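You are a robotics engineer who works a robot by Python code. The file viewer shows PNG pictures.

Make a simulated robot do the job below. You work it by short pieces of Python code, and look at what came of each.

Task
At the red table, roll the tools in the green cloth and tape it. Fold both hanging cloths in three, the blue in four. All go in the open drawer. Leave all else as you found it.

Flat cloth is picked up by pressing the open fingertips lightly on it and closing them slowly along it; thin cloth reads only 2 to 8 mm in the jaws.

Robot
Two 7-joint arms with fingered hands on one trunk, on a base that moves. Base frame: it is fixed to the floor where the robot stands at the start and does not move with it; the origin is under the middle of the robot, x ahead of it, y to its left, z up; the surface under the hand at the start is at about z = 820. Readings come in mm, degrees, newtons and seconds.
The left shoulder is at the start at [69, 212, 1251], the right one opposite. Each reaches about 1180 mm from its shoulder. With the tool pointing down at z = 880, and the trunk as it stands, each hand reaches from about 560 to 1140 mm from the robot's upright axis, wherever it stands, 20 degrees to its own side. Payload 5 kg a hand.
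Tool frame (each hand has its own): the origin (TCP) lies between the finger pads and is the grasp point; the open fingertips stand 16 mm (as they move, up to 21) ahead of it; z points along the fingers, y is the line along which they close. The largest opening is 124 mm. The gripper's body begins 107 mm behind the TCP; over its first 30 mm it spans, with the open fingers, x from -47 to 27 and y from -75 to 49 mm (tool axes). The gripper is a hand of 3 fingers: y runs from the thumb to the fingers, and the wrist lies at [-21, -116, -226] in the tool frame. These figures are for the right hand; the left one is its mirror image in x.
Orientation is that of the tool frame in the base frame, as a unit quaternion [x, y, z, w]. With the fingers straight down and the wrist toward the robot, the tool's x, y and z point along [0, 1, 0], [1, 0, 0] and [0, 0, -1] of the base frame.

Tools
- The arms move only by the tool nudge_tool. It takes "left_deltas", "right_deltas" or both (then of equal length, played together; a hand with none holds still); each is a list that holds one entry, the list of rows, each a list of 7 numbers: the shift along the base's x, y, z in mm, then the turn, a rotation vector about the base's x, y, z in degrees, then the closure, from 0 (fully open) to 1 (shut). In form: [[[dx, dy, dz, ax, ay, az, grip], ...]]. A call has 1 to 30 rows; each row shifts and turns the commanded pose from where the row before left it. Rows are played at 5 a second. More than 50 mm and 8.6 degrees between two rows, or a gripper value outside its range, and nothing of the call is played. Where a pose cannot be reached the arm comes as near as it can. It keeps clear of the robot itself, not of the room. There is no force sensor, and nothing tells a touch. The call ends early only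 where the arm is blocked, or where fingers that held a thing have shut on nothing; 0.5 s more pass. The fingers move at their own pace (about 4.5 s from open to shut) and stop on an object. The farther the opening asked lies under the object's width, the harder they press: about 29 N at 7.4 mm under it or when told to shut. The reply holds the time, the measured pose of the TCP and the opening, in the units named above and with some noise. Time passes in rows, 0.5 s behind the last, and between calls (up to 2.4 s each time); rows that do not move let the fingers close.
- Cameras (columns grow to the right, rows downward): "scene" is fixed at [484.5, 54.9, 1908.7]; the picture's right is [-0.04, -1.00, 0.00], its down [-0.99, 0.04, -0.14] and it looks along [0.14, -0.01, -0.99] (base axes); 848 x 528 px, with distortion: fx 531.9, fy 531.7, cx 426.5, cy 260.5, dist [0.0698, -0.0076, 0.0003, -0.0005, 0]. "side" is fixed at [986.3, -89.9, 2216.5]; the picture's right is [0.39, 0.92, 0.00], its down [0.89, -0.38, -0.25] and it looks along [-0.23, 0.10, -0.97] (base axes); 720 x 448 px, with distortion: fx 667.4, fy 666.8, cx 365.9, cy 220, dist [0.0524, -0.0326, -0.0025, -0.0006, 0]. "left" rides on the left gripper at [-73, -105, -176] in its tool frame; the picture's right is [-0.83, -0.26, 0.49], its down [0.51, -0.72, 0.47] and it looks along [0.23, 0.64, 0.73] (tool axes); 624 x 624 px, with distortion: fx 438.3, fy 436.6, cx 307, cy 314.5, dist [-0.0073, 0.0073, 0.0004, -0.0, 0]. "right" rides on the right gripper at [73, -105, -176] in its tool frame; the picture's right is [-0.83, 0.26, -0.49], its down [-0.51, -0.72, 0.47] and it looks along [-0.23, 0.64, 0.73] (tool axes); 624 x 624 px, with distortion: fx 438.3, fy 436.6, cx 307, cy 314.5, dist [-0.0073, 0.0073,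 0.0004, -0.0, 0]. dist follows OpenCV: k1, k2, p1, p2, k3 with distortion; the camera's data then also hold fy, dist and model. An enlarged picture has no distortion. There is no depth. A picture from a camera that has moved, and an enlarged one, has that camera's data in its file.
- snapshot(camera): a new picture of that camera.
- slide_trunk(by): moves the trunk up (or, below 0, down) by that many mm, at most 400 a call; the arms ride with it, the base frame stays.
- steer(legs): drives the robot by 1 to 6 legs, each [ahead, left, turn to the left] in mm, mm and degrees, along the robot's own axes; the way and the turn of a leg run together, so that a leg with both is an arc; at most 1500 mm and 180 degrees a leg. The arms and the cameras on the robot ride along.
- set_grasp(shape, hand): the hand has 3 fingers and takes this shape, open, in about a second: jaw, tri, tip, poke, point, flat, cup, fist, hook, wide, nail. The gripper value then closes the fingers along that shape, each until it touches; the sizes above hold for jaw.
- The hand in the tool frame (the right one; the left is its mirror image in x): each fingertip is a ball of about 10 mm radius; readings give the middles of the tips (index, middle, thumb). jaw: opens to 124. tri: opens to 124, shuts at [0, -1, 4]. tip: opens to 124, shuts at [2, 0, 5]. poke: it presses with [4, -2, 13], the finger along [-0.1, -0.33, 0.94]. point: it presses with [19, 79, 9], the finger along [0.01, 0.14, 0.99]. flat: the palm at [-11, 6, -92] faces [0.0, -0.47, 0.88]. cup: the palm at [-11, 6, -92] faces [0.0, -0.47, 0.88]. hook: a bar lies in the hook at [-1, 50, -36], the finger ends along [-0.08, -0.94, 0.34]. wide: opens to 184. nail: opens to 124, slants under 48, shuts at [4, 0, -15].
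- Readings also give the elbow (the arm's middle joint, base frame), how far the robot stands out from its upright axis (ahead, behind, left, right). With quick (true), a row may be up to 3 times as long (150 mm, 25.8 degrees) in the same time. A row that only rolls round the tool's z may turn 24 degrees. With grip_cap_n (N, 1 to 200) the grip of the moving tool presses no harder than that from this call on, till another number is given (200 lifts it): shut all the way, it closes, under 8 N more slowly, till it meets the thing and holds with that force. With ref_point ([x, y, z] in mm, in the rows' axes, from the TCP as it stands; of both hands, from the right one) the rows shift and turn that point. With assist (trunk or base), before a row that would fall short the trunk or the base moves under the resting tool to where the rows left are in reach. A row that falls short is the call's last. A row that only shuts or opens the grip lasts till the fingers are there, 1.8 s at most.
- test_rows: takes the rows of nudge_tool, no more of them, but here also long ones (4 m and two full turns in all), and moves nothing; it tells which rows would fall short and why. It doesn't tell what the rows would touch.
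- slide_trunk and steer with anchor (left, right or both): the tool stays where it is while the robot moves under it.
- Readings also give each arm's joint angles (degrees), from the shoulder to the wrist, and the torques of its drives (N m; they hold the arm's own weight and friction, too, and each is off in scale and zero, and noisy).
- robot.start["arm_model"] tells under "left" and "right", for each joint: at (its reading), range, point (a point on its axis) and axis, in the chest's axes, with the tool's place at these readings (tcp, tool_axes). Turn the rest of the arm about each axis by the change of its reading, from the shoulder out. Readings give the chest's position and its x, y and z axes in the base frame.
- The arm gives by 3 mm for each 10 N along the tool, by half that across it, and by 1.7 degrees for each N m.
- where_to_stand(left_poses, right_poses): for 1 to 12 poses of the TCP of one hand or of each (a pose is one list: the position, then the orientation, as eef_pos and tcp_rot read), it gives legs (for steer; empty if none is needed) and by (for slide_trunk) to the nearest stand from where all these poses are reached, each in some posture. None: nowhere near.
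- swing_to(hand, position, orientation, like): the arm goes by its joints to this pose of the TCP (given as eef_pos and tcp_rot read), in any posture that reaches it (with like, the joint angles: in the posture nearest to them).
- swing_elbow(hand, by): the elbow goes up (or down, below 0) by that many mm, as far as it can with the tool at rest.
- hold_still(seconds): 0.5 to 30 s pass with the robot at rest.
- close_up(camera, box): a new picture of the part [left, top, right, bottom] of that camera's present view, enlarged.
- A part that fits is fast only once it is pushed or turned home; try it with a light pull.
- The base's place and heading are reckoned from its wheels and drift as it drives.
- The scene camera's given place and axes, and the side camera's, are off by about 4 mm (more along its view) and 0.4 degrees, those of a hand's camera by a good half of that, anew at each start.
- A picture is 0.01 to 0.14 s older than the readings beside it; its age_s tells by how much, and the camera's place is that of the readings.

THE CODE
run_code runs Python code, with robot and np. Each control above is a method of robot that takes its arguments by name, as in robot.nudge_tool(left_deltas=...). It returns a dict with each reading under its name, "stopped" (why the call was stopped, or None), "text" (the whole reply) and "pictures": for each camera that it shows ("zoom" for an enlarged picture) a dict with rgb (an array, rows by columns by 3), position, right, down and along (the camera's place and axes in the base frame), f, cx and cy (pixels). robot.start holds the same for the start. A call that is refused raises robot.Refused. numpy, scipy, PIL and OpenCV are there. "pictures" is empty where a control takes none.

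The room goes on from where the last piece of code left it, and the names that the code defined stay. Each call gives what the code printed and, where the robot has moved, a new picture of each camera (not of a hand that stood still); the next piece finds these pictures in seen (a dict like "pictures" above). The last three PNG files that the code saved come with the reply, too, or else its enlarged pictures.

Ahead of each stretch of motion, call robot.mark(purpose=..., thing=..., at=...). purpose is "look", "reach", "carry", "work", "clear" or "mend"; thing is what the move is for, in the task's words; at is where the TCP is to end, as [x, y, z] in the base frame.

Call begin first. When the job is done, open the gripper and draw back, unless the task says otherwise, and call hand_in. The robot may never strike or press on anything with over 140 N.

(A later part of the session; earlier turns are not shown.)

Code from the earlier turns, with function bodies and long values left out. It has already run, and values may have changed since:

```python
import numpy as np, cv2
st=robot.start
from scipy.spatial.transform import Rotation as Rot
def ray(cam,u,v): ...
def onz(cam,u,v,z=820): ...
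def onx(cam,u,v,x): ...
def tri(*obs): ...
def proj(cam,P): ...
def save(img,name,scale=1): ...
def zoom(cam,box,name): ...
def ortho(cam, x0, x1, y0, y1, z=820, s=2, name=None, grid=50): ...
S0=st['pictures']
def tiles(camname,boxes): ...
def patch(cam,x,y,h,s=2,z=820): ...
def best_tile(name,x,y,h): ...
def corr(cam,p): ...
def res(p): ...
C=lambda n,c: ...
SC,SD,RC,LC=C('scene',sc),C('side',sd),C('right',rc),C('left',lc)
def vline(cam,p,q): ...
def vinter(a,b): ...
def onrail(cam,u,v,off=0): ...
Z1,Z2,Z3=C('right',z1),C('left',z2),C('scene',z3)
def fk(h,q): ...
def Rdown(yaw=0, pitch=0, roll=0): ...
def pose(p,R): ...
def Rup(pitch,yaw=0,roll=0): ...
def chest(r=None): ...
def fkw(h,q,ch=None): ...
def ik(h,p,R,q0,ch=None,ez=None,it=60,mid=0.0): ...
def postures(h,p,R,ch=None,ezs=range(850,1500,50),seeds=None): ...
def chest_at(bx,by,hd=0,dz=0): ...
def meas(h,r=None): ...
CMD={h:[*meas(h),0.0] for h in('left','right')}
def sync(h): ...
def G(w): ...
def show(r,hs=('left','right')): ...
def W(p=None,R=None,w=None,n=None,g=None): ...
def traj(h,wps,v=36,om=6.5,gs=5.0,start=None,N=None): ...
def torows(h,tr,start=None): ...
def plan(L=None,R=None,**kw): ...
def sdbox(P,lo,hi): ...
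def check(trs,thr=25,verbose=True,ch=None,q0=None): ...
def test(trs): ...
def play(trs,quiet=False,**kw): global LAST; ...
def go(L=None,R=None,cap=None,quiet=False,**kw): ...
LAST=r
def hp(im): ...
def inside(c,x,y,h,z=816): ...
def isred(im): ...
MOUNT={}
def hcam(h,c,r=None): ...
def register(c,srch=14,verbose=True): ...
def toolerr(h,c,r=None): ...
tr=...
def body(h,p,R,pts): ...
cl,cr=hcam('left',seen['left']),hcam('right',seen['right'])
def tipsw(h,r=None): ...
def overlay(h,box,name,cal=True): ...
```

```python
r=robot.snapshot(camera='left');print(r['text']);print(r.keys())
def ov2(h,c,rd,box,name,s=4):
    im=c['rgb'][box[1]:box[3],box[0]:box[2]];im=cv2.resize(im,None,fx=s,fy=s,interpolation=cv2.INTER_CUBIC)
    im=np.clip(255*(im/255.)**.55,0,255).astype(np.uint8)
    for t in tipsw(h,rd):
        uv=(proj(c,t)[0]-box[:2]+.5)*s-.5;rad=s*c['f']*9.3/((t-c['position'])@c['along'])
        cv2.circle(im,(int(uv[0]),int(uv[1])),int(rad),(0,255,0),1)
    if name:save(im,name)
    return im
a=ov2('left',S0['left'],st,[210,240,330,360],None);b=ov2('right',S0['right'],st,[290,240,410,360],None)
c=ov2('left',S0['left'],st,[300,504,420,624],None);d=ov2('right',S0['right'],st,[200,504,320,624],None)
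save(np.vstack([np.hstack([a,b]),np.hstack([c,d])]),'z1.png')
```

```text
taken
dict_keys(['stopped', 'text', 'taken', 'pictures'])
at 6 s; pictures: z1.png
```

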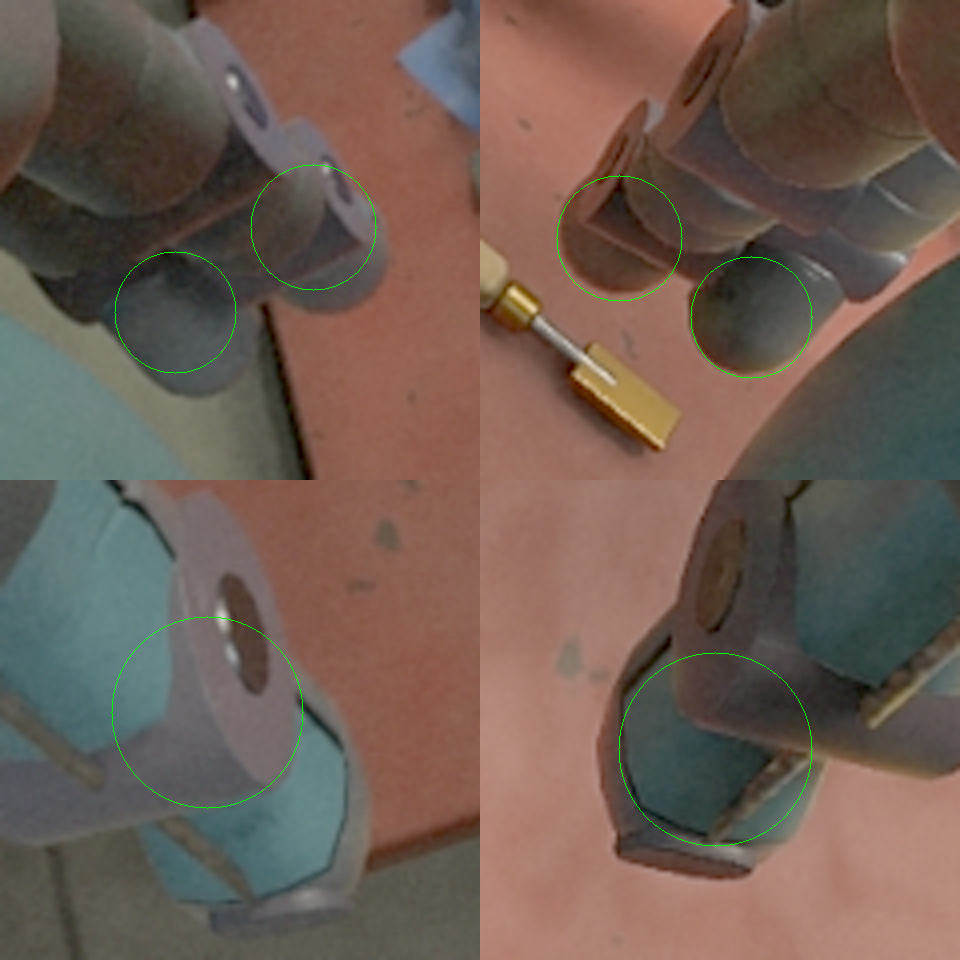

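```python
def mark_on(z,pts,name,gam=.7):
    im=np.clip(255*(z['rgb']/255.)**gam,0,255).astype(np.uint8)
    for P,rad in pts:
        P=np.array(P,float);uv=proj(z,P)[0];rr=z['f']*rad/((P-z['position'])@z['along'])
        cv2.circle(im,(int(round(uv[0])),int(round(uv[1]))),max(int(rr),1),(0,255,0),1)
    if name:save(im,name)
    return im
def zc_(n,box): 
    z=robot.close_up(camera=n,box=box)['pictures']['zoom']
    return C(n,z) if n in('scene','side') else hcam(n,z)
def zat(n,P,half):
    c={'scene':SC,'side':SD}.get(n) or hcam(n,robot.snapshot(camera=n)['pictures'][n])
    u,v=proj(c,P)[0];H,Wd=c['rgb'].shape[:2];hw=half*Wd/H
    u=np.clip(u,hw,Wd-hw);v=np.clip(v,half,H-half)
    return zc_(n,[int(u-hw),int(v-half),int(u+hw),int(v+half)])
ptsL=[(t,10) for t in tipsw('left')]+[(seen['left']['position'],3)]
ptsR=[(t,10) for t in tipsw('right')]+[(seen['right']['position'],3)]
a=mark_on(zat('side',[750,330,930],50),ptsL,'z1.png')
a=mark_on(zat('side',[850,-250,930],65),ptsR,'z2.png')
a=mark_on(zat('scene',[750,330,930],55),ptsL,'z3.png')
```

```text
at 6 s; pictures: z1.png, z2.png, z3.png
```

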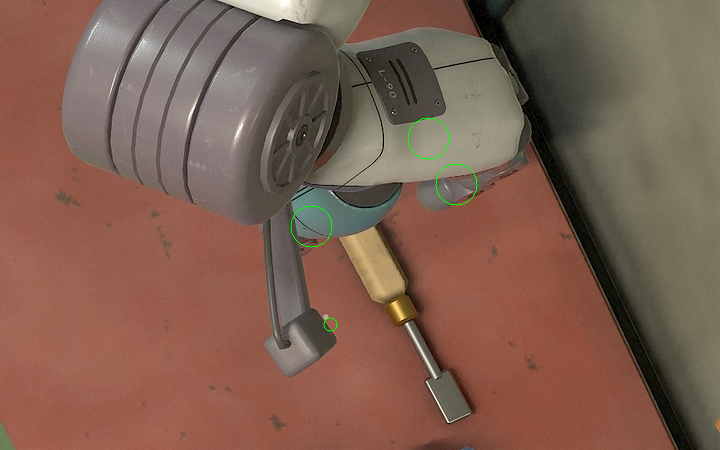

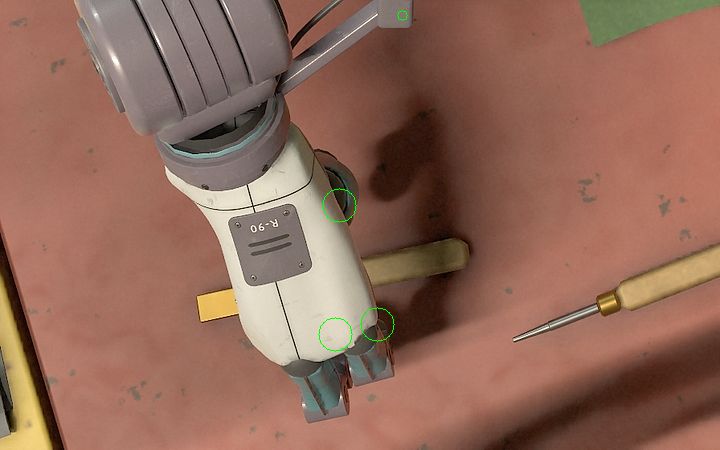

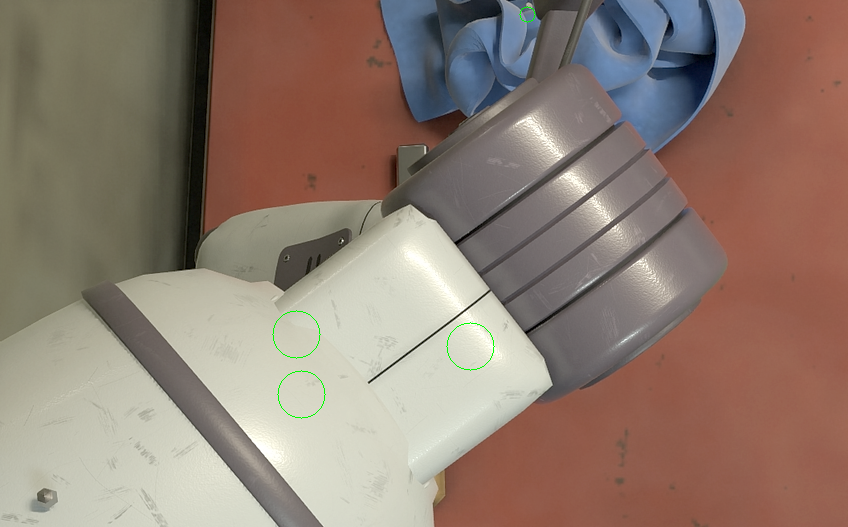

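```python
r=go(L=[W([730,369,850],None,42),W([730,369,832],None,38,n=4)],R=[W([861,-270,850],None,42),W([861,-270,832],None,38,n=4)])
```

```text
left t 8.2 p [729.1 370.2 832.8] err [-0.9  1.2  0.8] rerr [ 0.  -0.2 -0.2] w 40.0 elbow [ 402.  552. 1167.]
    q [105, 33, -96, 80, 59, -105, 140] tips [[-9.1, 28.2, 5.4], [14.6, 29.4, 4.0], [0.6, -29.0, 2.2]] tq [57.16, 1.37, 12.45, 1.11, -0.43, -0.44, -0.34]
right t 8.2 p [ 860.2 -268.6  833.3] err [-0.8  1.4  1.3] rerr [-0.4  0.1  0. ] w 38.7 elbow [ 312. -312.  966.]
    q [70, 28, -22, 70, 24, -71, 20] tips [[9.4, 27.8, 4.7], [-15.0, 29.5, 4.9], [-0.1, -29.8, 3.8]] tq [36.14, 13.44, 8.05, 16.36, -0.25, 1.29, 0.15]
at 8 s; pictures: scene, right, left, side
```

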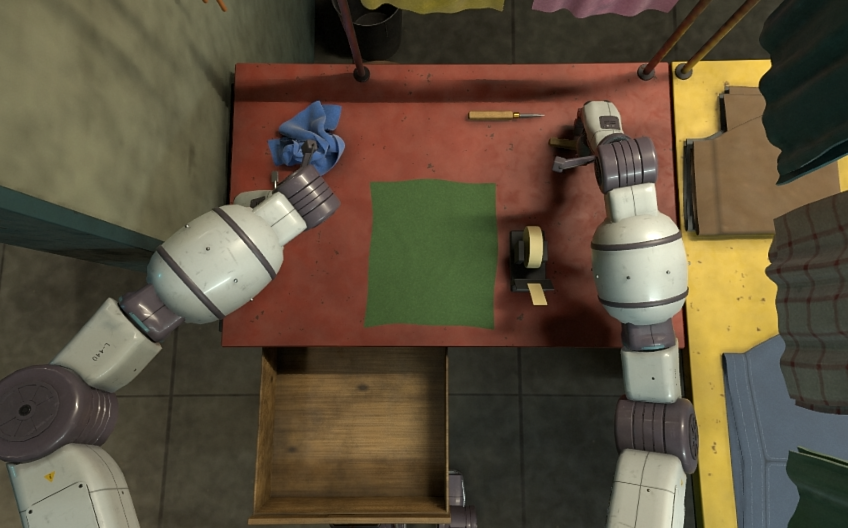

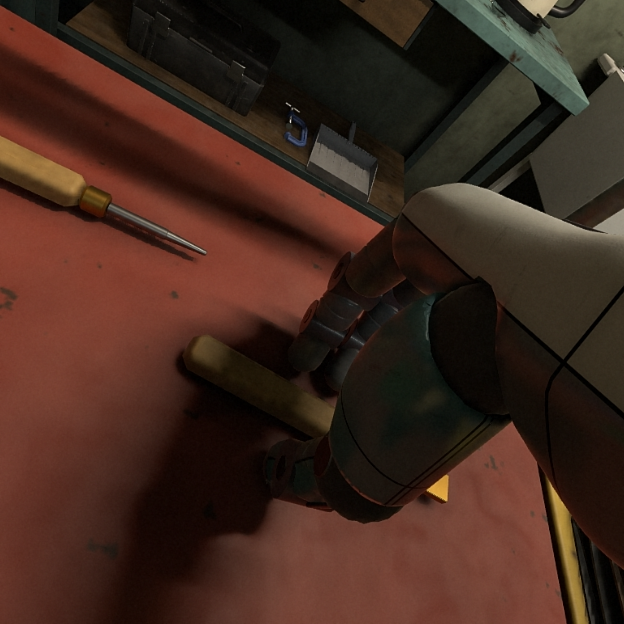

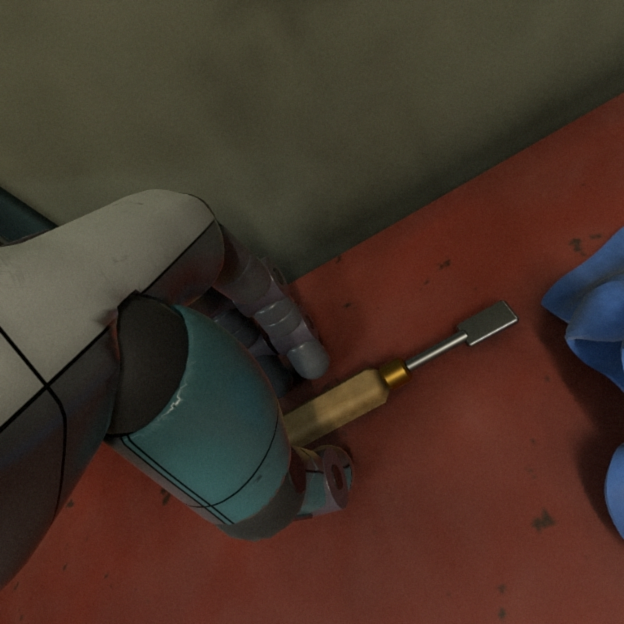

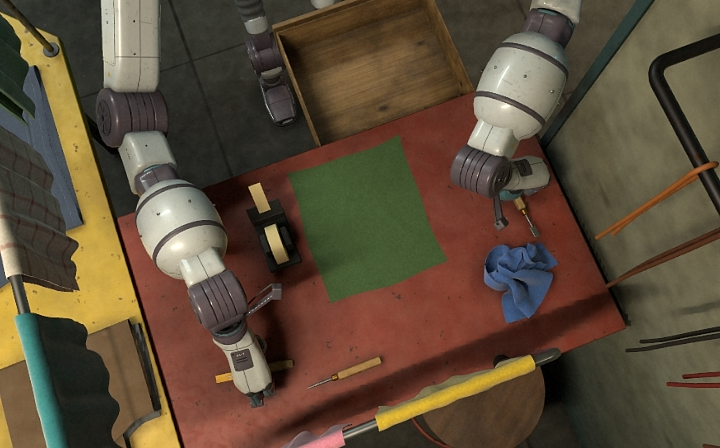

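```python
r=go(L=[W([730,369,829],None,34,n=2)],R=[W([861,-270,829],None,34,n=2)])
r=go(L=[W(None,None,8,n=6)],R=[W(None,None,8,n=6)],cap=20)
```

```text
left t 9.7 p [728.9 368.8 832.2] err [-1.1 -0.2  3.2] rerr [ 0.1 -0.2 -0.2] w 34.8 elbow [ 403.  551. 1166.]
    q [105, 33, -96, 80, 59, -105, 140] tips [[-8.1, 29.3, 4.8], [16.0, 27.3, 5.3], [0.3, -28.9, 4.1]] tq [54.97, 2.35, 11.58, 0.05, -0.46, -0.46, -0.35]
right t 9.7 p [ 860.8 -268.7  833.7] err [-0.2  1.3  4.7] rerr [-0.4  0.1  0. ] w 36.7 elbow [ 313. -312.  966.]
    q [70, 28, -22, 70, 24, -71, 20] tips [[8.4, 26.7, 4.9], [-15.0, 27.1, 4.6], [-1.7, -32.5, 3.6]] tq [35.03, 14.25, 8.01, 15.18, -0.19, 1.07, 0.12]
STOPPED stopped in row 2 (left hand): the held thing left the tool; the commanded pose is now the measured one
time: 9.7
left_eef_pos: [728.9, 368.8, 832.2]
left_tcp_rot: [-0.016, 1.0, 0.001, 0.002]
left_gripper_width: 34.8
left_shape: jaw
left_fingertips: [[-8.1, 29.3, 4.8], [16.0, 27.3, 5.3], [0.3, -28.9, 4.1]]
left_joint angles: [105.0, 32.8, -96.4, 80.3, 59.1, -105.2, 140.5]
left_joint torques: [54.97, 2.35, 11.58, 0.05, -0.46, -0.46, -0.35]
left_elbow: [403.1, 551.1, 1165.9]
right_eef_pos: [860.8, -268.7, 833.7]
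right_tcp_rot: [0.769, 0.639, -0.003, 0.002]
right_gripper_width: 36.7
right_shape: jaw
right_fingertips: [[8.4, 26.7, 4.9], [-15.0, 27.1, 4.6], [-1.7, -32.5, 3.6]]
right_joint angles: [70
left t 12.2 p [728.  370.5 831.1] err [-2.   1.5  2.1] rerr [ 0.1 -0.2 -0.2] w 20.3 elbow [ 402.  553. 1166.]
    q [105, 33, -96, 80, 59, -105, 140] tips [[-8.1, 17.1, 4.8], [16.3, 19.3, 4.7], [-1.3, -14.6, 1.9]] tq [54.95, 2.45, 12.11, 1.2, -0.3, -0.44, -0.32]
right t 12.2 p [ 859.6 -267.6  832.7] err [-1.4  2.4  3.7] rerr [-0.4  0.1  0. ] w 21.3 elbow [ 312. -312.  965.]
    q [70, 28, -22, 70, 24, -71, 20] tips [[7.7, 19.2, 3.7], [-15.8, 19.1, 4.1], [1.6, -14.7, 2.4]] tq [37.72, 14.9, 8.66, 16.43, -0.07, 1.29, 0.03]
at 12 s; pictures: scene, right, left, side
```

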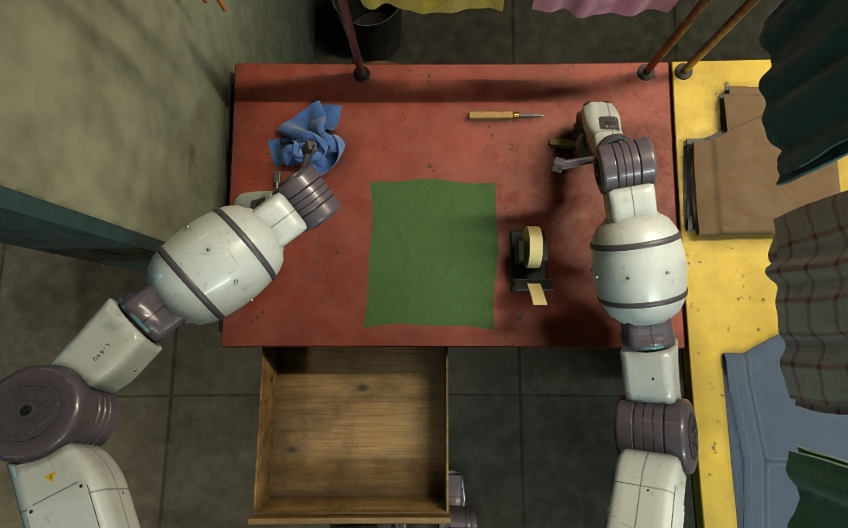

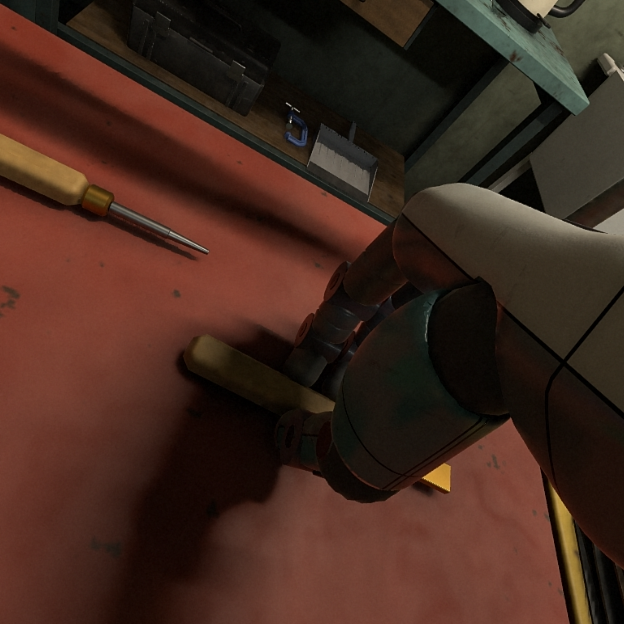

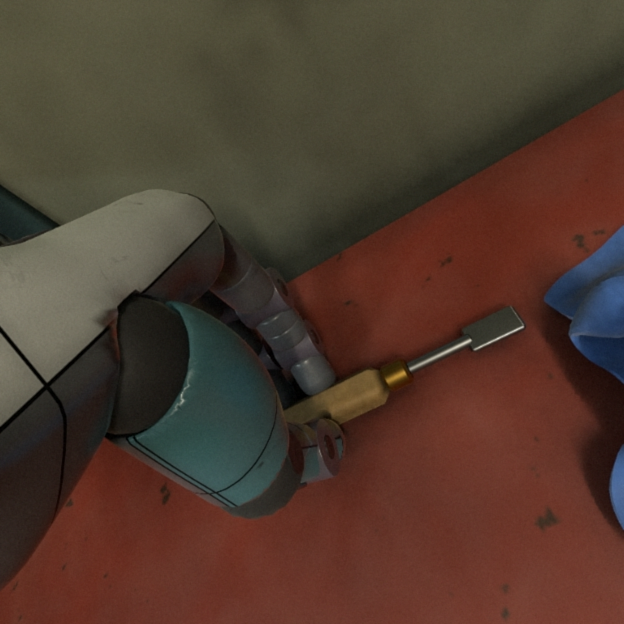

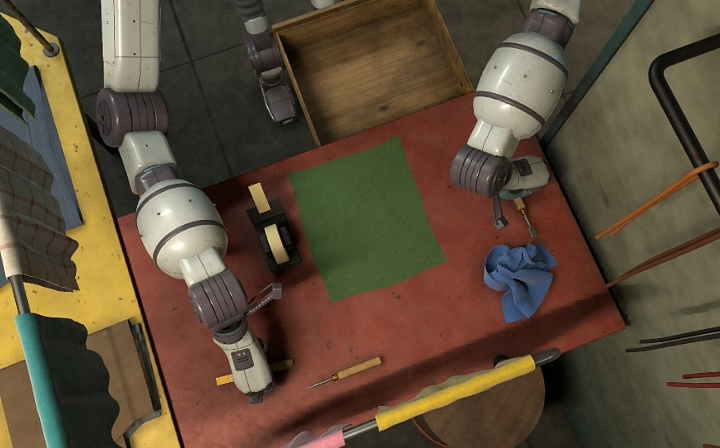

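```python
CMD['left'][0]=np.array([728.9,368.8,832.2]);CMD['right'][0]=np.array([860.8,-268.7,833.7])
CMD['left'][1]=Rot.from_quat([-0.016,1.0,0.001,0.002]).as_matrix();CMD['right'][1]=Rot.from_quat([0.769,0.639,-0.003,0.002]).as_matrix()
def play(trs,quiet=False,**kw):
    global LAST
    N=len(next(iter(trs.values())));k=int(np.ceil(N/30));sz=int(np.ceil(N/k))
    for a in range(0,N,sz):
        args={h+'_deltas':[torows(h,t[a:a+sz])] for h,t in trs.items()}
        r=robot.nudge_tool(**args,**kw);LAST=r
        for h,t in trs.items():CMD[h]=list(t[a:a+sz][-1])
        if r['stopped']:break
    if not quiet or r['stopped']:show(r,list(trs))
    if r['stopped']:
        import re
        m=re.search(r'row (\d+)',r['text'].split('\n')[0])
        for h,t in trs.items():
            if m:CMD[h]=list(t[a:a+sz][min(int(m.group(1)),len(t[a:a+sz]))-1])
            sync(h)
    return r
def show(r,hs=('left','right')):
    for h in hs:
        p,R=meas(h,r)
        print(h,'t',r['time'],'p',p.round(1),'err',(p-CMD[h][0]).round(1),'rerr',np.degrees(Rot.from_matrix(R@CMD[h][1].T).as_rotvec()).round(1),'w',r[h+'_gripper_width'],'elbow',np.round(r[h+'_elbow']))
        print('    q',np.round(r[h+'_joint angles']).astype(int).tolist(),'tips',r[h+'_fingertips'],'tq',r[h+'_joint torques'])
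    if r['stopped']: print('STOPPED',r['text'].split('\n')[0])
def bright(im,g=.6): return np.clip(255*(im/255.)**g,0,255).astype(np.uint8)
def hz(h,box=None,g=.6):
    box=box or ([230,300,430,500] if h=='left' else [190,300,390,500])
    z=zc_(h,box);return z,bright(z['rgb'],g)
a,ia=hz('left');b,ib=hz('right');save(np.hstack([ia,ib]),'z1.png')
```

```text
at 12 s; pictures: z1.png
```

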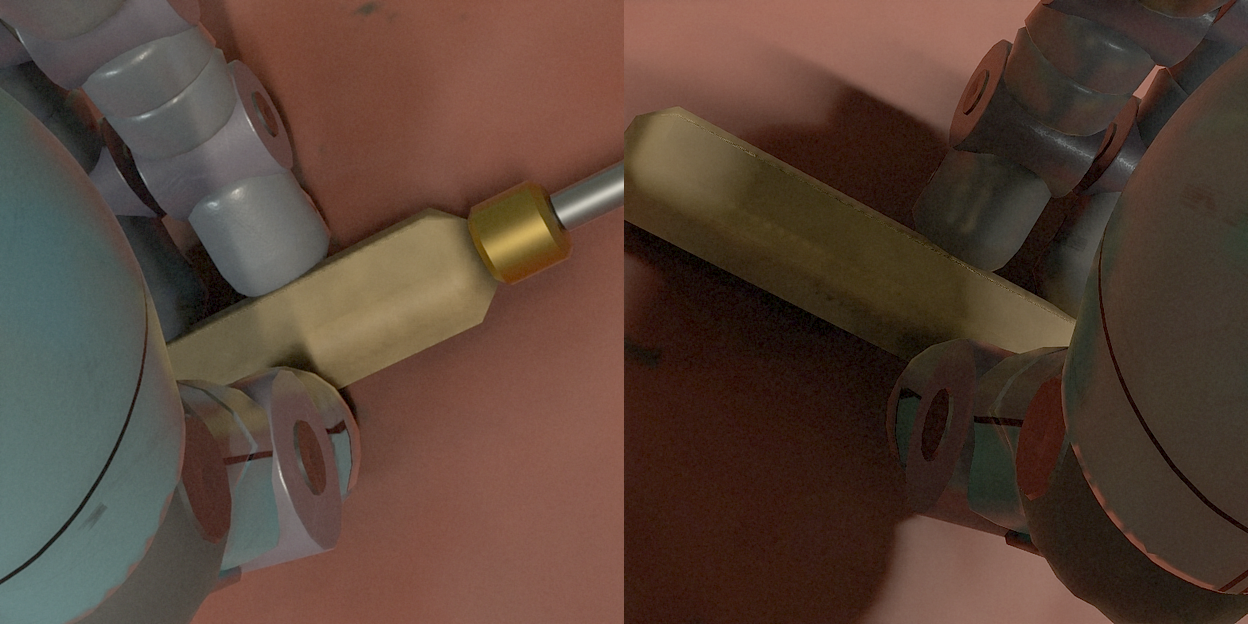

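```python
tr=plan(L=[W([727,367,865],None,n=3),W([680,330,905],Rdown(55)),W([615,300,910],Rdown(-3))],
        R=[W([858,-266,868],None,n=3),W([810,-110,895],Rdown(-6)),W([745,30,885],Rdown(-3)),W([657,61,852],Rdown(-3)),W([654,62,837],Rdown(-3),n=3)])
check(tr)
robot.mark(purpose='carry',thing='tools',at=[654,62,837])
r=play(tr)
```

```text
left N 19 near: {} unreach [] elbow [ 285.  700. 1240.] q [ 116.   56. -105.  120.   45.  -63.   75.]
right N 19 near: {'tape': (20, 'fore', 10)} unreach [] elbow [ 247. -224.  866.] q [ 56.  17. -36. 108.   8. -93.  41.]
arm-arm (50, 'cam', 'cam', 14)
left t 16.5 p [614.4 302.2 908.7] err [-0.6  2.2 -1.3] rerr [-0.3 -0.2  0.1] w 20.3 elbow [ 283.  702. 1239.]
    q [116, 57, -105, 120, 45, -62, 75] tips [[-8.1, 17.1, 4.8], [16.3, 19.3, 4.7], [-1.3, -14.6, 1.9]] tq [41.44, 0.32, 14.07, 1.36, -0.51, 0.51, -0.3]
right t 16.5 p [652.9  63.1 836.1] err [-1.1  1.1 -0.9] rerr [ 0.   0.2 -0.1] w 21.1 elbow [ 247. -222.  863.]
    q [56, 17, -36, 108, 8, -94, 41] tips [[7.7, 19.2, 3.7], [-15.4, 19.5, 3.8], [1.6, -14.7, 2.4]] tq [28.02, 1.16, 7.99, 16.69, -0.79, 1.1, 0.08]
at 16 s; pictures: scene, right, left, side
```

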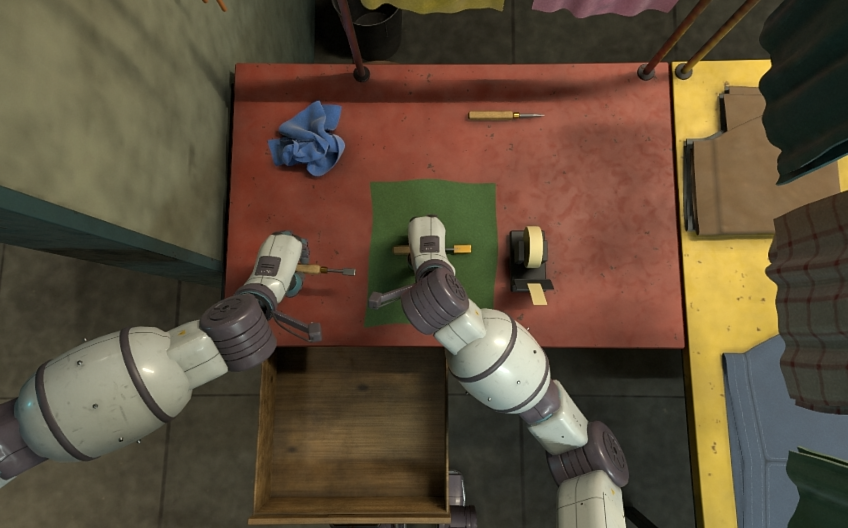

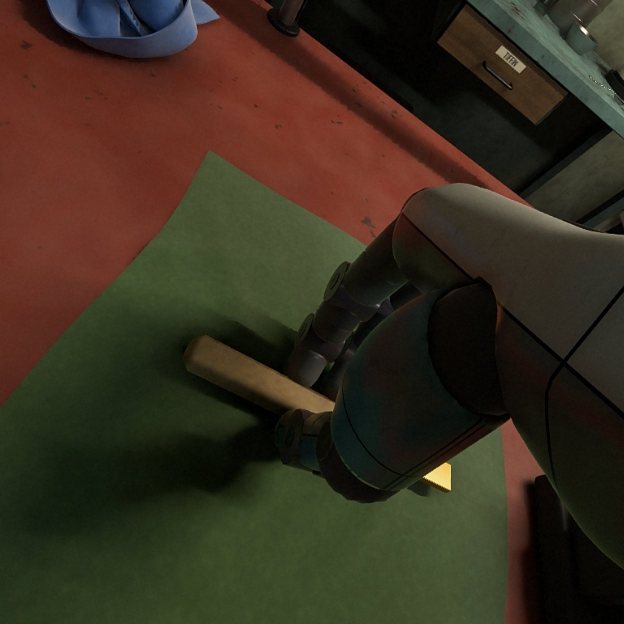

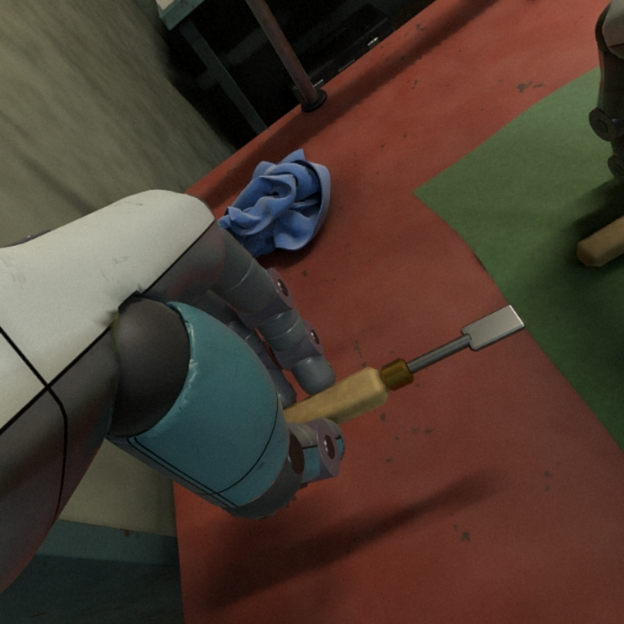

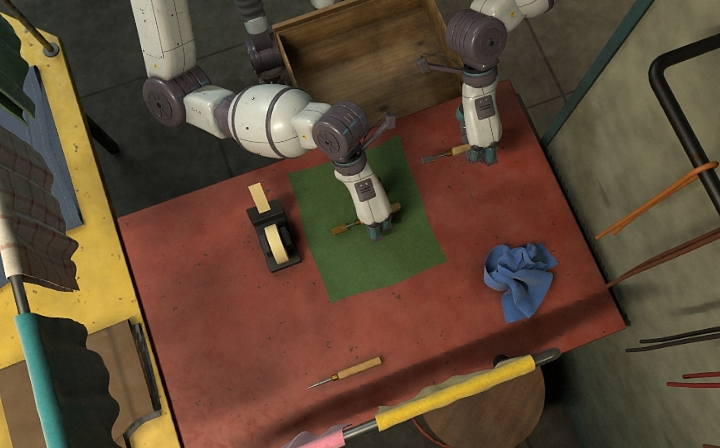

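```python
r=robot.swing_elbow(hand='right',by=150);LAST=r;show(r,['right'])
tr=plan(R=[W([654,62,835],None,21,n=1),W(None,None,36,n=3),W([662,58,875],None,42,n=3),W([800,-30,905],None,44,n=5),W([934,-92,872],Rdown(-2),44,n=5),W([936,-94,860],None,44,n=2),W(None,None,n=3)],
        L=[W(None,None,n=8),W([610,200,895],None,n=4),W([606,70,862],None,n=5),W([605,62,838],None,n=4)])
q=check(tr)
```

```text
right t 18.1 p [653.8  62.6 835.7] err [-0.2  0.6 -1.3] rerr [-0.1 -0.1 -0.2] w 21.1 elbow [ 332. -342. 1018.]
    q [80, 34, -69, 108, 27, -84, 69] tips [[7.7, 19.2, 3.7], [-15.4, 19.5, 3.8], [1.6, -14.7, 2.4]] tq [31.49, 4.38, 14.33, 10.64, -1.14, 0.75, 0.11]
left N 22 near: {} unreach [] elbow [ 424.  512. 1180.] q [ 108.   27. -104.  111.   38.  -74.   93.]
right N 22 near: {} unreach [] elbow [ 407. -274. 1091.] q [ 93.  25. -63.  56.  44. -59.  33.]
arm-arm (76, 'cam', 'cam', 6)
at 18 s; pictures: scene, side
```

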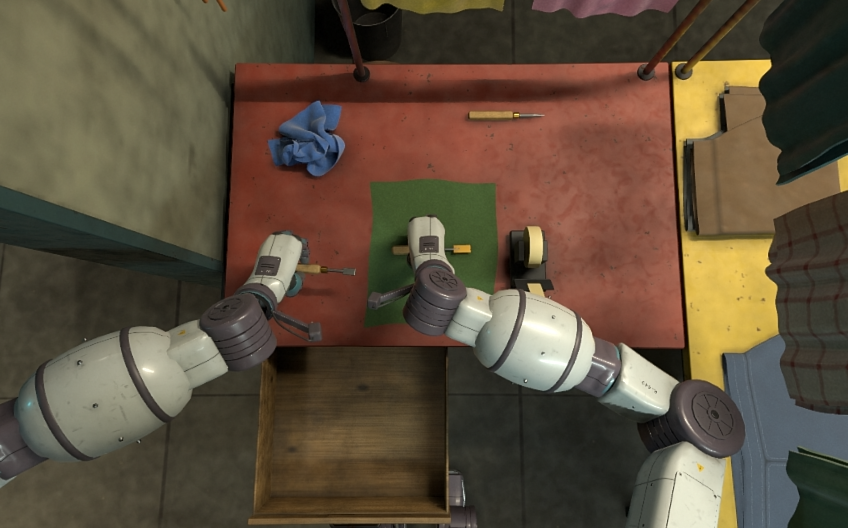

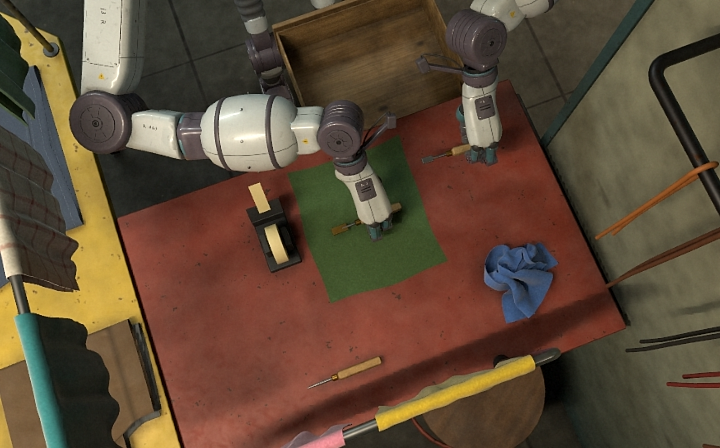

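```python
robot.mark(purpose='carry',thing='tools',at=[605,62,838])
r=play(tr)
toolerr('right',r['pictures']['right']) if 'right' in r['pictures'] else print(r['pictures'].keys())
```

```text
left t 24.0 p [604.5  64.2 836.7] err [-0.5  2.2 -1.3] rerr [ 0.2 -0.2  0. ] w 19.5 elbow [ 423.  514. 1176.]
    q [107, 28, -104, 111, 38, -75, 93] tips [[-8.7, 17.4, 4.2], [14.8, 18.7, 3.8], [-1.3, -14.6, 1.9]] tq [50.99, 0.71, 14.03, 3.54, -0.79, 0.19, -0.24]
right t 24.0 p [934.9 -92.6 858.8] err [-1.1  1.4 -1.2] rerr [ 0.1  0.2 -0.1] w 43.2 elbow [ 407. -273. 1090.]
    q [93, 25, -63, 56, 44, -59, 33] tips [[8.5, 30.8, 4.8], [-15.9, 31.2, 5.1], [0.1, -32.0, 2.9]] tq [43.54, 4.15, 11.98, 8.96, -0.32, 1.37, 0.16]
dict_keys([])
at 24 s; pictures: scene, right, left, side
```

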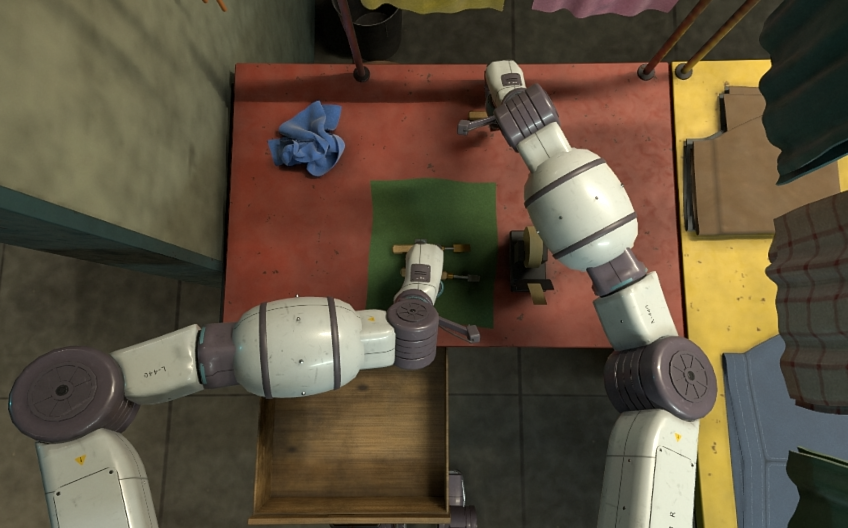

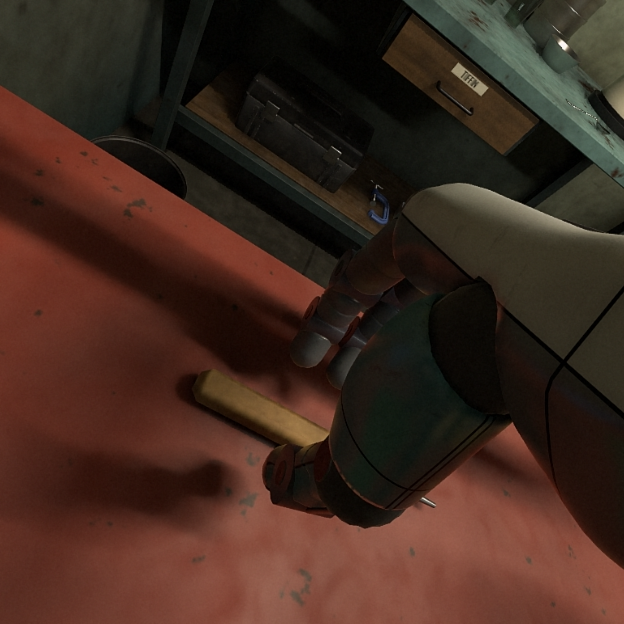

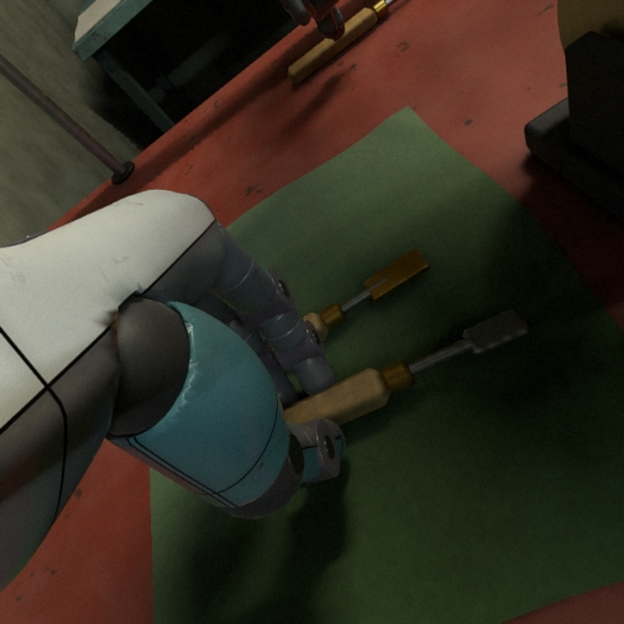

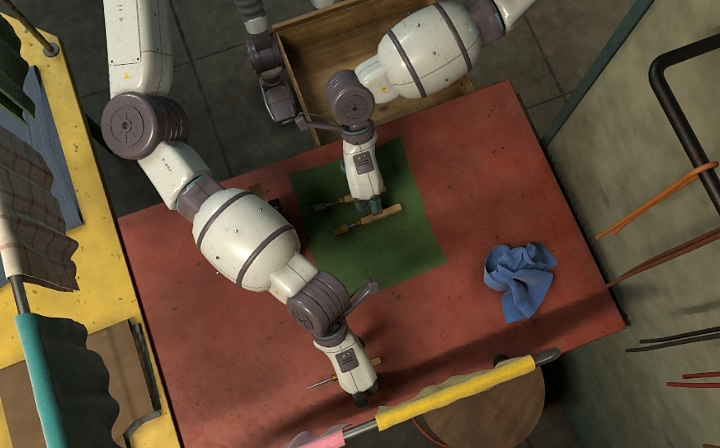

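```python
def top(n,x0,x1,y0,y1,z=818,s=3,name=None,g=.7,grid=50):
    c={'scene':SC,'side':SD}[n]
    uv=proj(c,[[x0,y0,z],[x0,y1,z],[x1,y0,z],[x1,y1,z]]);H,Wd=c['rgb'].shape[:2]
    box=[int(max(0,uv[:,0].min()-3)),int(max(0,uv[:,1].min()-3)),int(min(Wd,uv[:,0].max()+3)),int(min(H,uv[:,1].max()+3))]
    zz=zc_(n,box);zz=dict(zz);zz['rgb']=bright(zz['rgb'],g)
    return ortho(zz,x0,x1,y0,y1,z,s,name,grid)
a=top('scene',480,830,-120,210,826,2);b=top('side',480,830,-120,210,826,2);save(np.hstack([a,b]),'z1.png')
cr=hcam('right',seen['right']);cl=hcam('left',seen['left'])
print('awl',onz(cr,203,386,826).round(1),onz(cr,300,434,826).round(1),onz(cr,436,505,826).round(1))
print('by left: brass ferrule',onz(cl,332,317,828).round(1),'steel ferrule',onz(cl,398,376,829).round(1))
toolerr('left',seen['left']);toolerr('right',seen['right'])
```

```text
awl [935.9 -47.9 826. ] [ 935.4 -107.5  826. ] [ 932.3 -205.7  826. ]
by left: brass ferrule [649.2  34.9 828. ] steel ferrule [596.4  18.8 829. ]
matches 4 inl 4 cam corr [  2.85 -11.88   2.87   0.     0.    -0.17]
left true-told at TCP [  3.1 -12.2   2.9]
matches 4 inl 4 cam corr [ 2.46 -0.42 -3.09 -0.01 -0.04  0.05]
right true-told at TCP [ 2.7 -0.4 -3. ]
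at 24 s; pictures: z1.png
```

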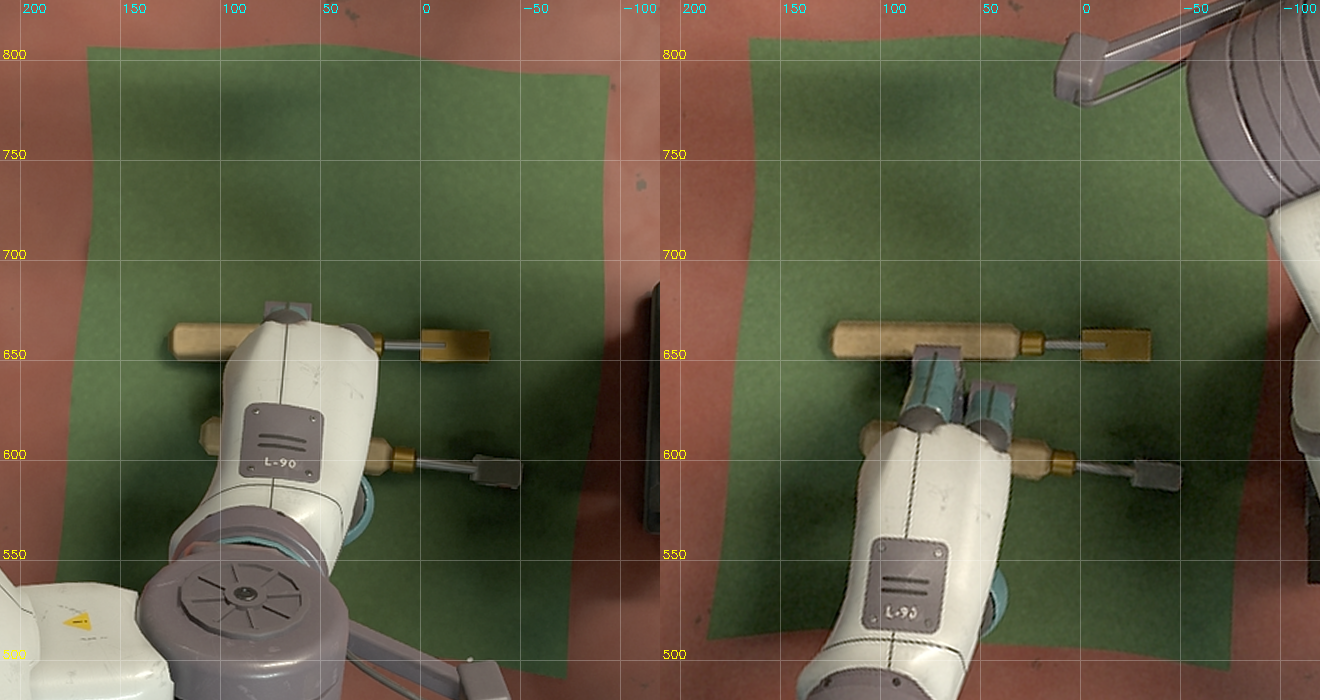

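```python
tr=plan(L=[W([607,76,838],Rdown(0),n=3),W([607,77,835],None,n=2),W(None,None,19,n=1),W(None,None,33,n=3),W([612,77,862],None,50,n=3),W([629,79,862],Rdown(-1),84,n=7),W([629,79,836],None,84,n=4)],
        R=[W([935,-96,836],None,38,n=5),W([935,-96,835],None,34,n=2),W(None,None,8,n=6),W(None,None,n=10)])
check(tr)
robot.mark(purpose='reach',thing='tools',at=[629,79,836])
r=play(tr)
```

```text
left N 23 near: {} unreach [] elbow [ 420.  520. 1178.] q [ 107.   29. -104.  108.   39.  -73.   92.]
right N 23 near: {} unreach [] elbow [ 405. -270. 1081.] q [ 92.  24. -63.  55.  44. -57.  33.]
arm-arm (129, 'cam', 'fore', 18)
left t 29.9 p [629.2  80.9 834.7] err [ 0.2  1.9 -1.3] rerr [ 0.1 -0.1 -0.1] w 82.2 elbow [ 421.  521. 1180.]
    q [108, 29, -104, 108, 38, -73, 92] tips [[-8.5, 51.3, 5.3], [16.1, 51.5, 4.8], [1.2, -53.4, 3.5]] tq [51.59, 0.49, 14.29, 3.03, -0.76, 0.23, -0.27]
right t 29.9 p [933.9 -94.4 833.8] err [-1.1  1.6 -1.2] rerr [ 0.1  0.2 -0.1] w 19.2 elbow [ 405. -270. 1079.]
    q [92, 24, -63, 55, 44, -57, 33] tips [[7.7, 18.3, 3.9], [-14.7, 17.7, 3.5], [1.4, -14.8, 1.9]] tq [42.81, 3.99, 12.03, 9.32, -0.38, 1.38, 0.16]
at 30 s; pictures: scene, right, left, side
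```

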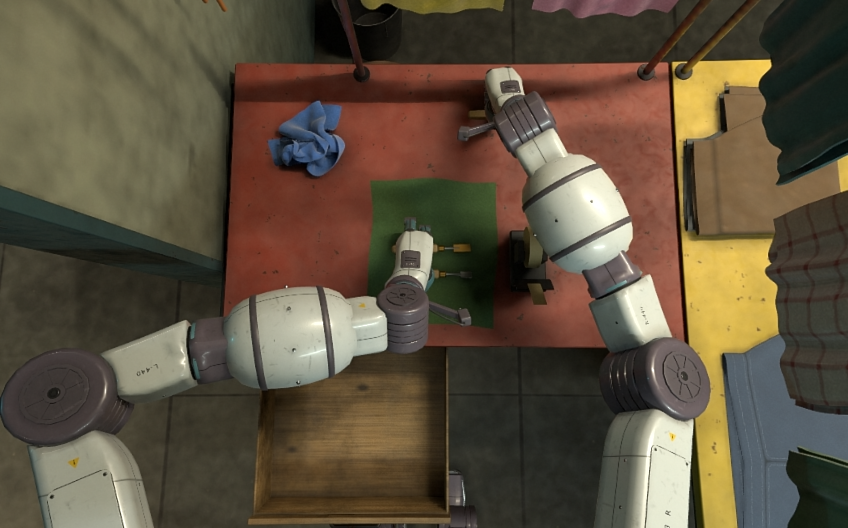

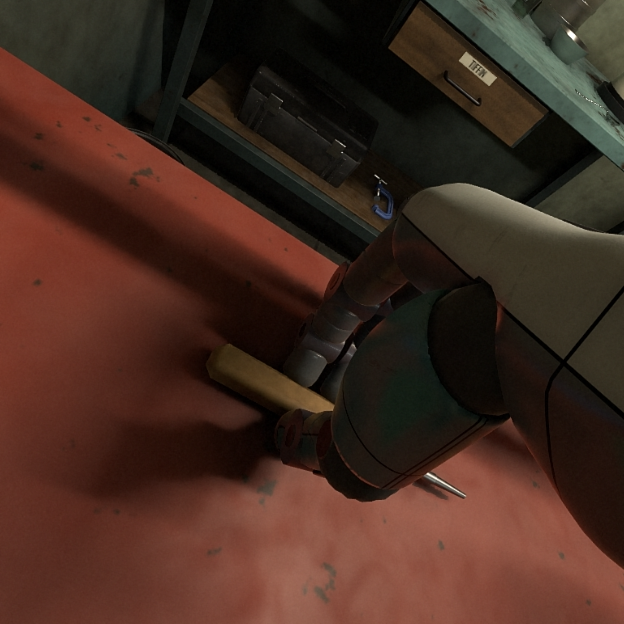

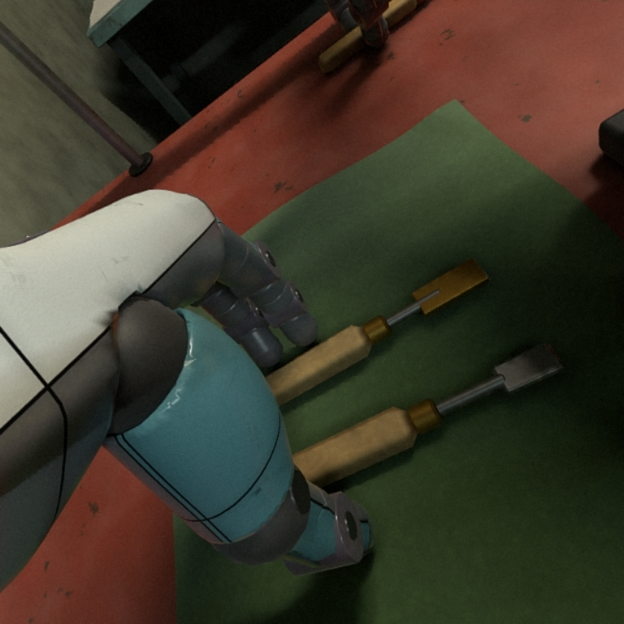

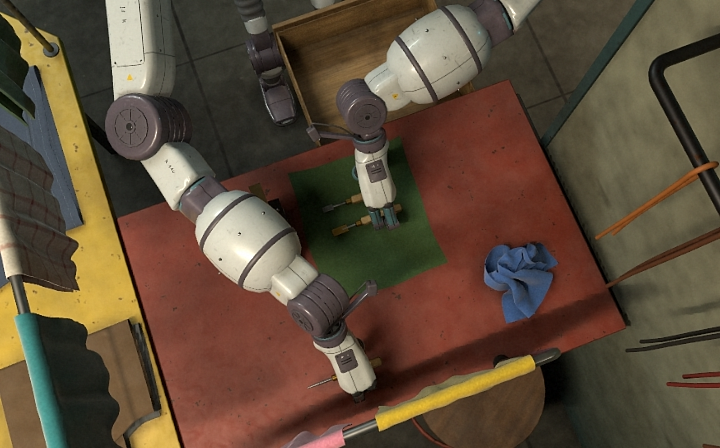

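```python
robot.mark(purpose='work',thing='tools (push together on the green cloth)',at=[629,79,836])
r=go(L=[W(None,Rdown(-2),36,n=12),W(None,None,n=1)],R=[W(None,None,n=6),W([930,-94,870],None,n=4),W([900,-80,890],None,n=3)])
```

```text
left t 33.0 p [629.   81.2 835.6] err [ 0.   2.2 -0.4] rerr [-0.  -0.2 -0.1] w 34.8 elbow [ 420.  523. 1181.]
    q [108, 29, -104, 108, 38, -72, 91] tips [[-8.3, 25.4, 5.0], [16.4, 27.4, 5.5], [0.0, -25.7, 3.6]] tq [50.67, 0.56, 13.55, 2.23, -0.61, 0.16, -0.35]
right t 33.0 p [898.  -78.9 889.2] err [-2.   1.1 -0.8] rerr [ 0.   0.2 -0.1] w 19.2 elbow [ 393. -306. 1090.]
    q [92, 29, -63, 68, 43, -65, 39] tips [[7.7, 18.3, 3.9], [-14.7, 17.7, 3.5], [1.4, -14.8, 1.9]] tq [41.58, 4.46, 13.43, 9.9, -0.44, 1.22, 0.04]
at 33 s; pictures: scene, right, left, side
```

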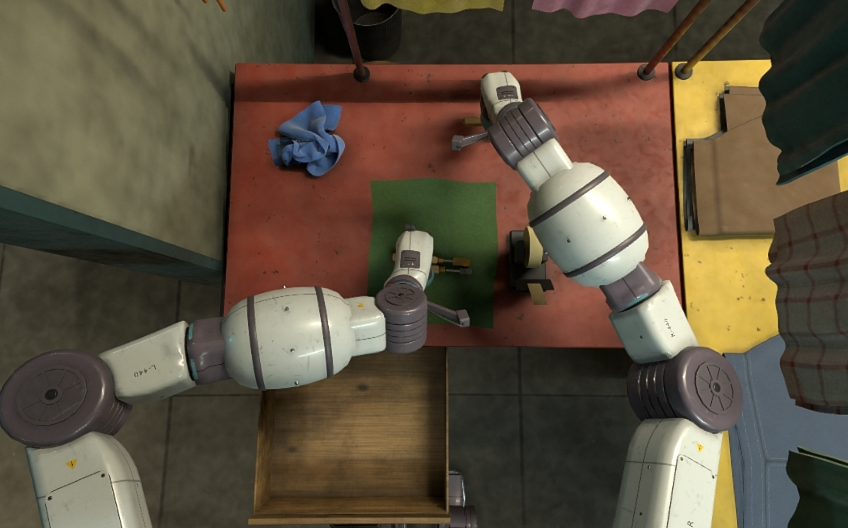

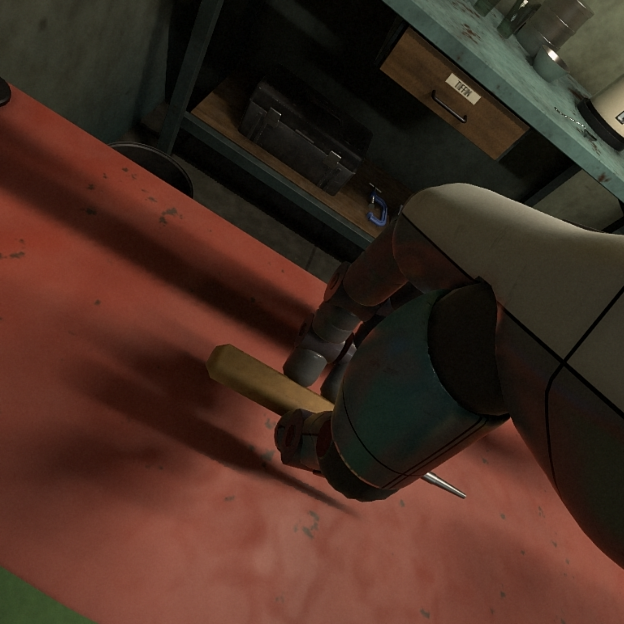

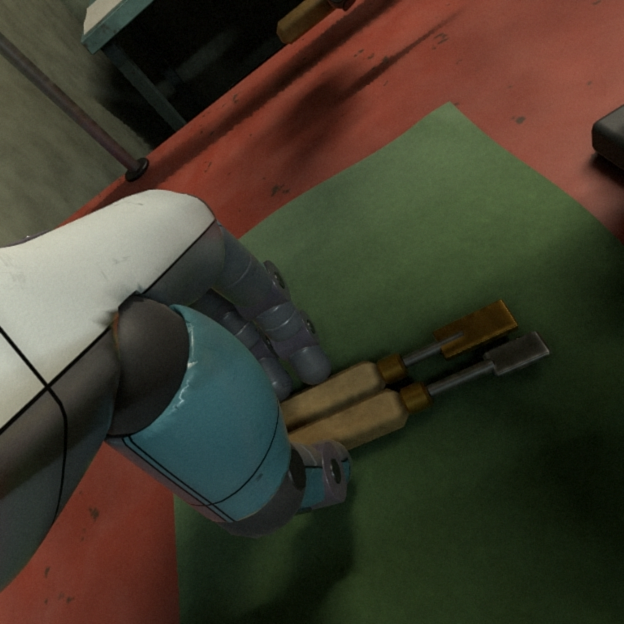

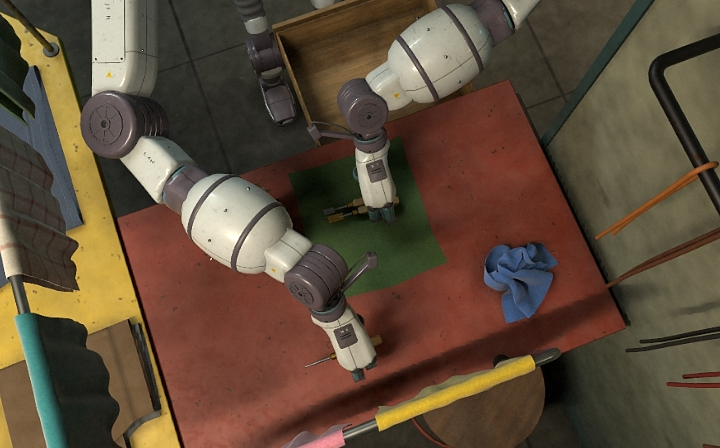

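```python
tr=plan(L=[W(None,None,48,n=3),W([626,88,875],None,55,n=3),W([560,305,890],Rdown(-10),55,n=7),W(None,None,n=6)],
        R=[W([895,-78,892],None,n=7),W([760,20,895],None,n=5),W([634,74,880],Rdown(-3),n=5),W([630,76,864],None,n=2)])
check(tr)
robot.mark(purpose='carry',thing='tools (awl)',at=[630,76,852])
r=play(tr)
a=top('scene',540,720,-80,170,830,3);b=top('side',540,720,-80,170,830,3);save(np.hstack([a,b]),'z1.png')
```

```text
left N 19 near: {} unreach [] elbow [ 251.  724. 1234.] q [ 115.   61. -107.  126.   42.  -59.   72.]
right N 19 near: {} unreach [] elbow [ 337. -340. 1023.] q [ 81.  34. -68. 112.  28. -89.  70.]
arm-arm (92, 'cam', 'cam', 18)
left t 37.9 p [559.4 306.5 888.9] err [-0.6  1.5 -1.1] rerr [-0.  -0.2 -0.1] w 53.0 elbow [ 249.  725. 1233.]
    q [114, 61, -107, 126, 42, -59, 72] tips [[-9.0, 36.7, 4.9], [16.1, 36.6, 5.2], [1.4, -37.6, 4.5]] tq [36.32, 0.6, 12.72, 2.22, -0.58, 0.54, -0.27]
right t 37.9 p [629.4  77.  863.7] err [-0.6  1.  -0.3] rerr [ 0.2 -0.1 -0.2] w 19.2 elbow [ 338. -340. 1023.]
    q [81, 34, -68, 113, 28, -89, 71] tips [[7.7, 18.3, 3.9], [-14.7, 17.7, 3.5], [1.4, -14.8, 1.9]] tq [30.97, 3.56, 13.49, 9.67, -1.23, 0.79, 0.24]
at 38 s; pictures: scene, right, left, side, z1.png
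```

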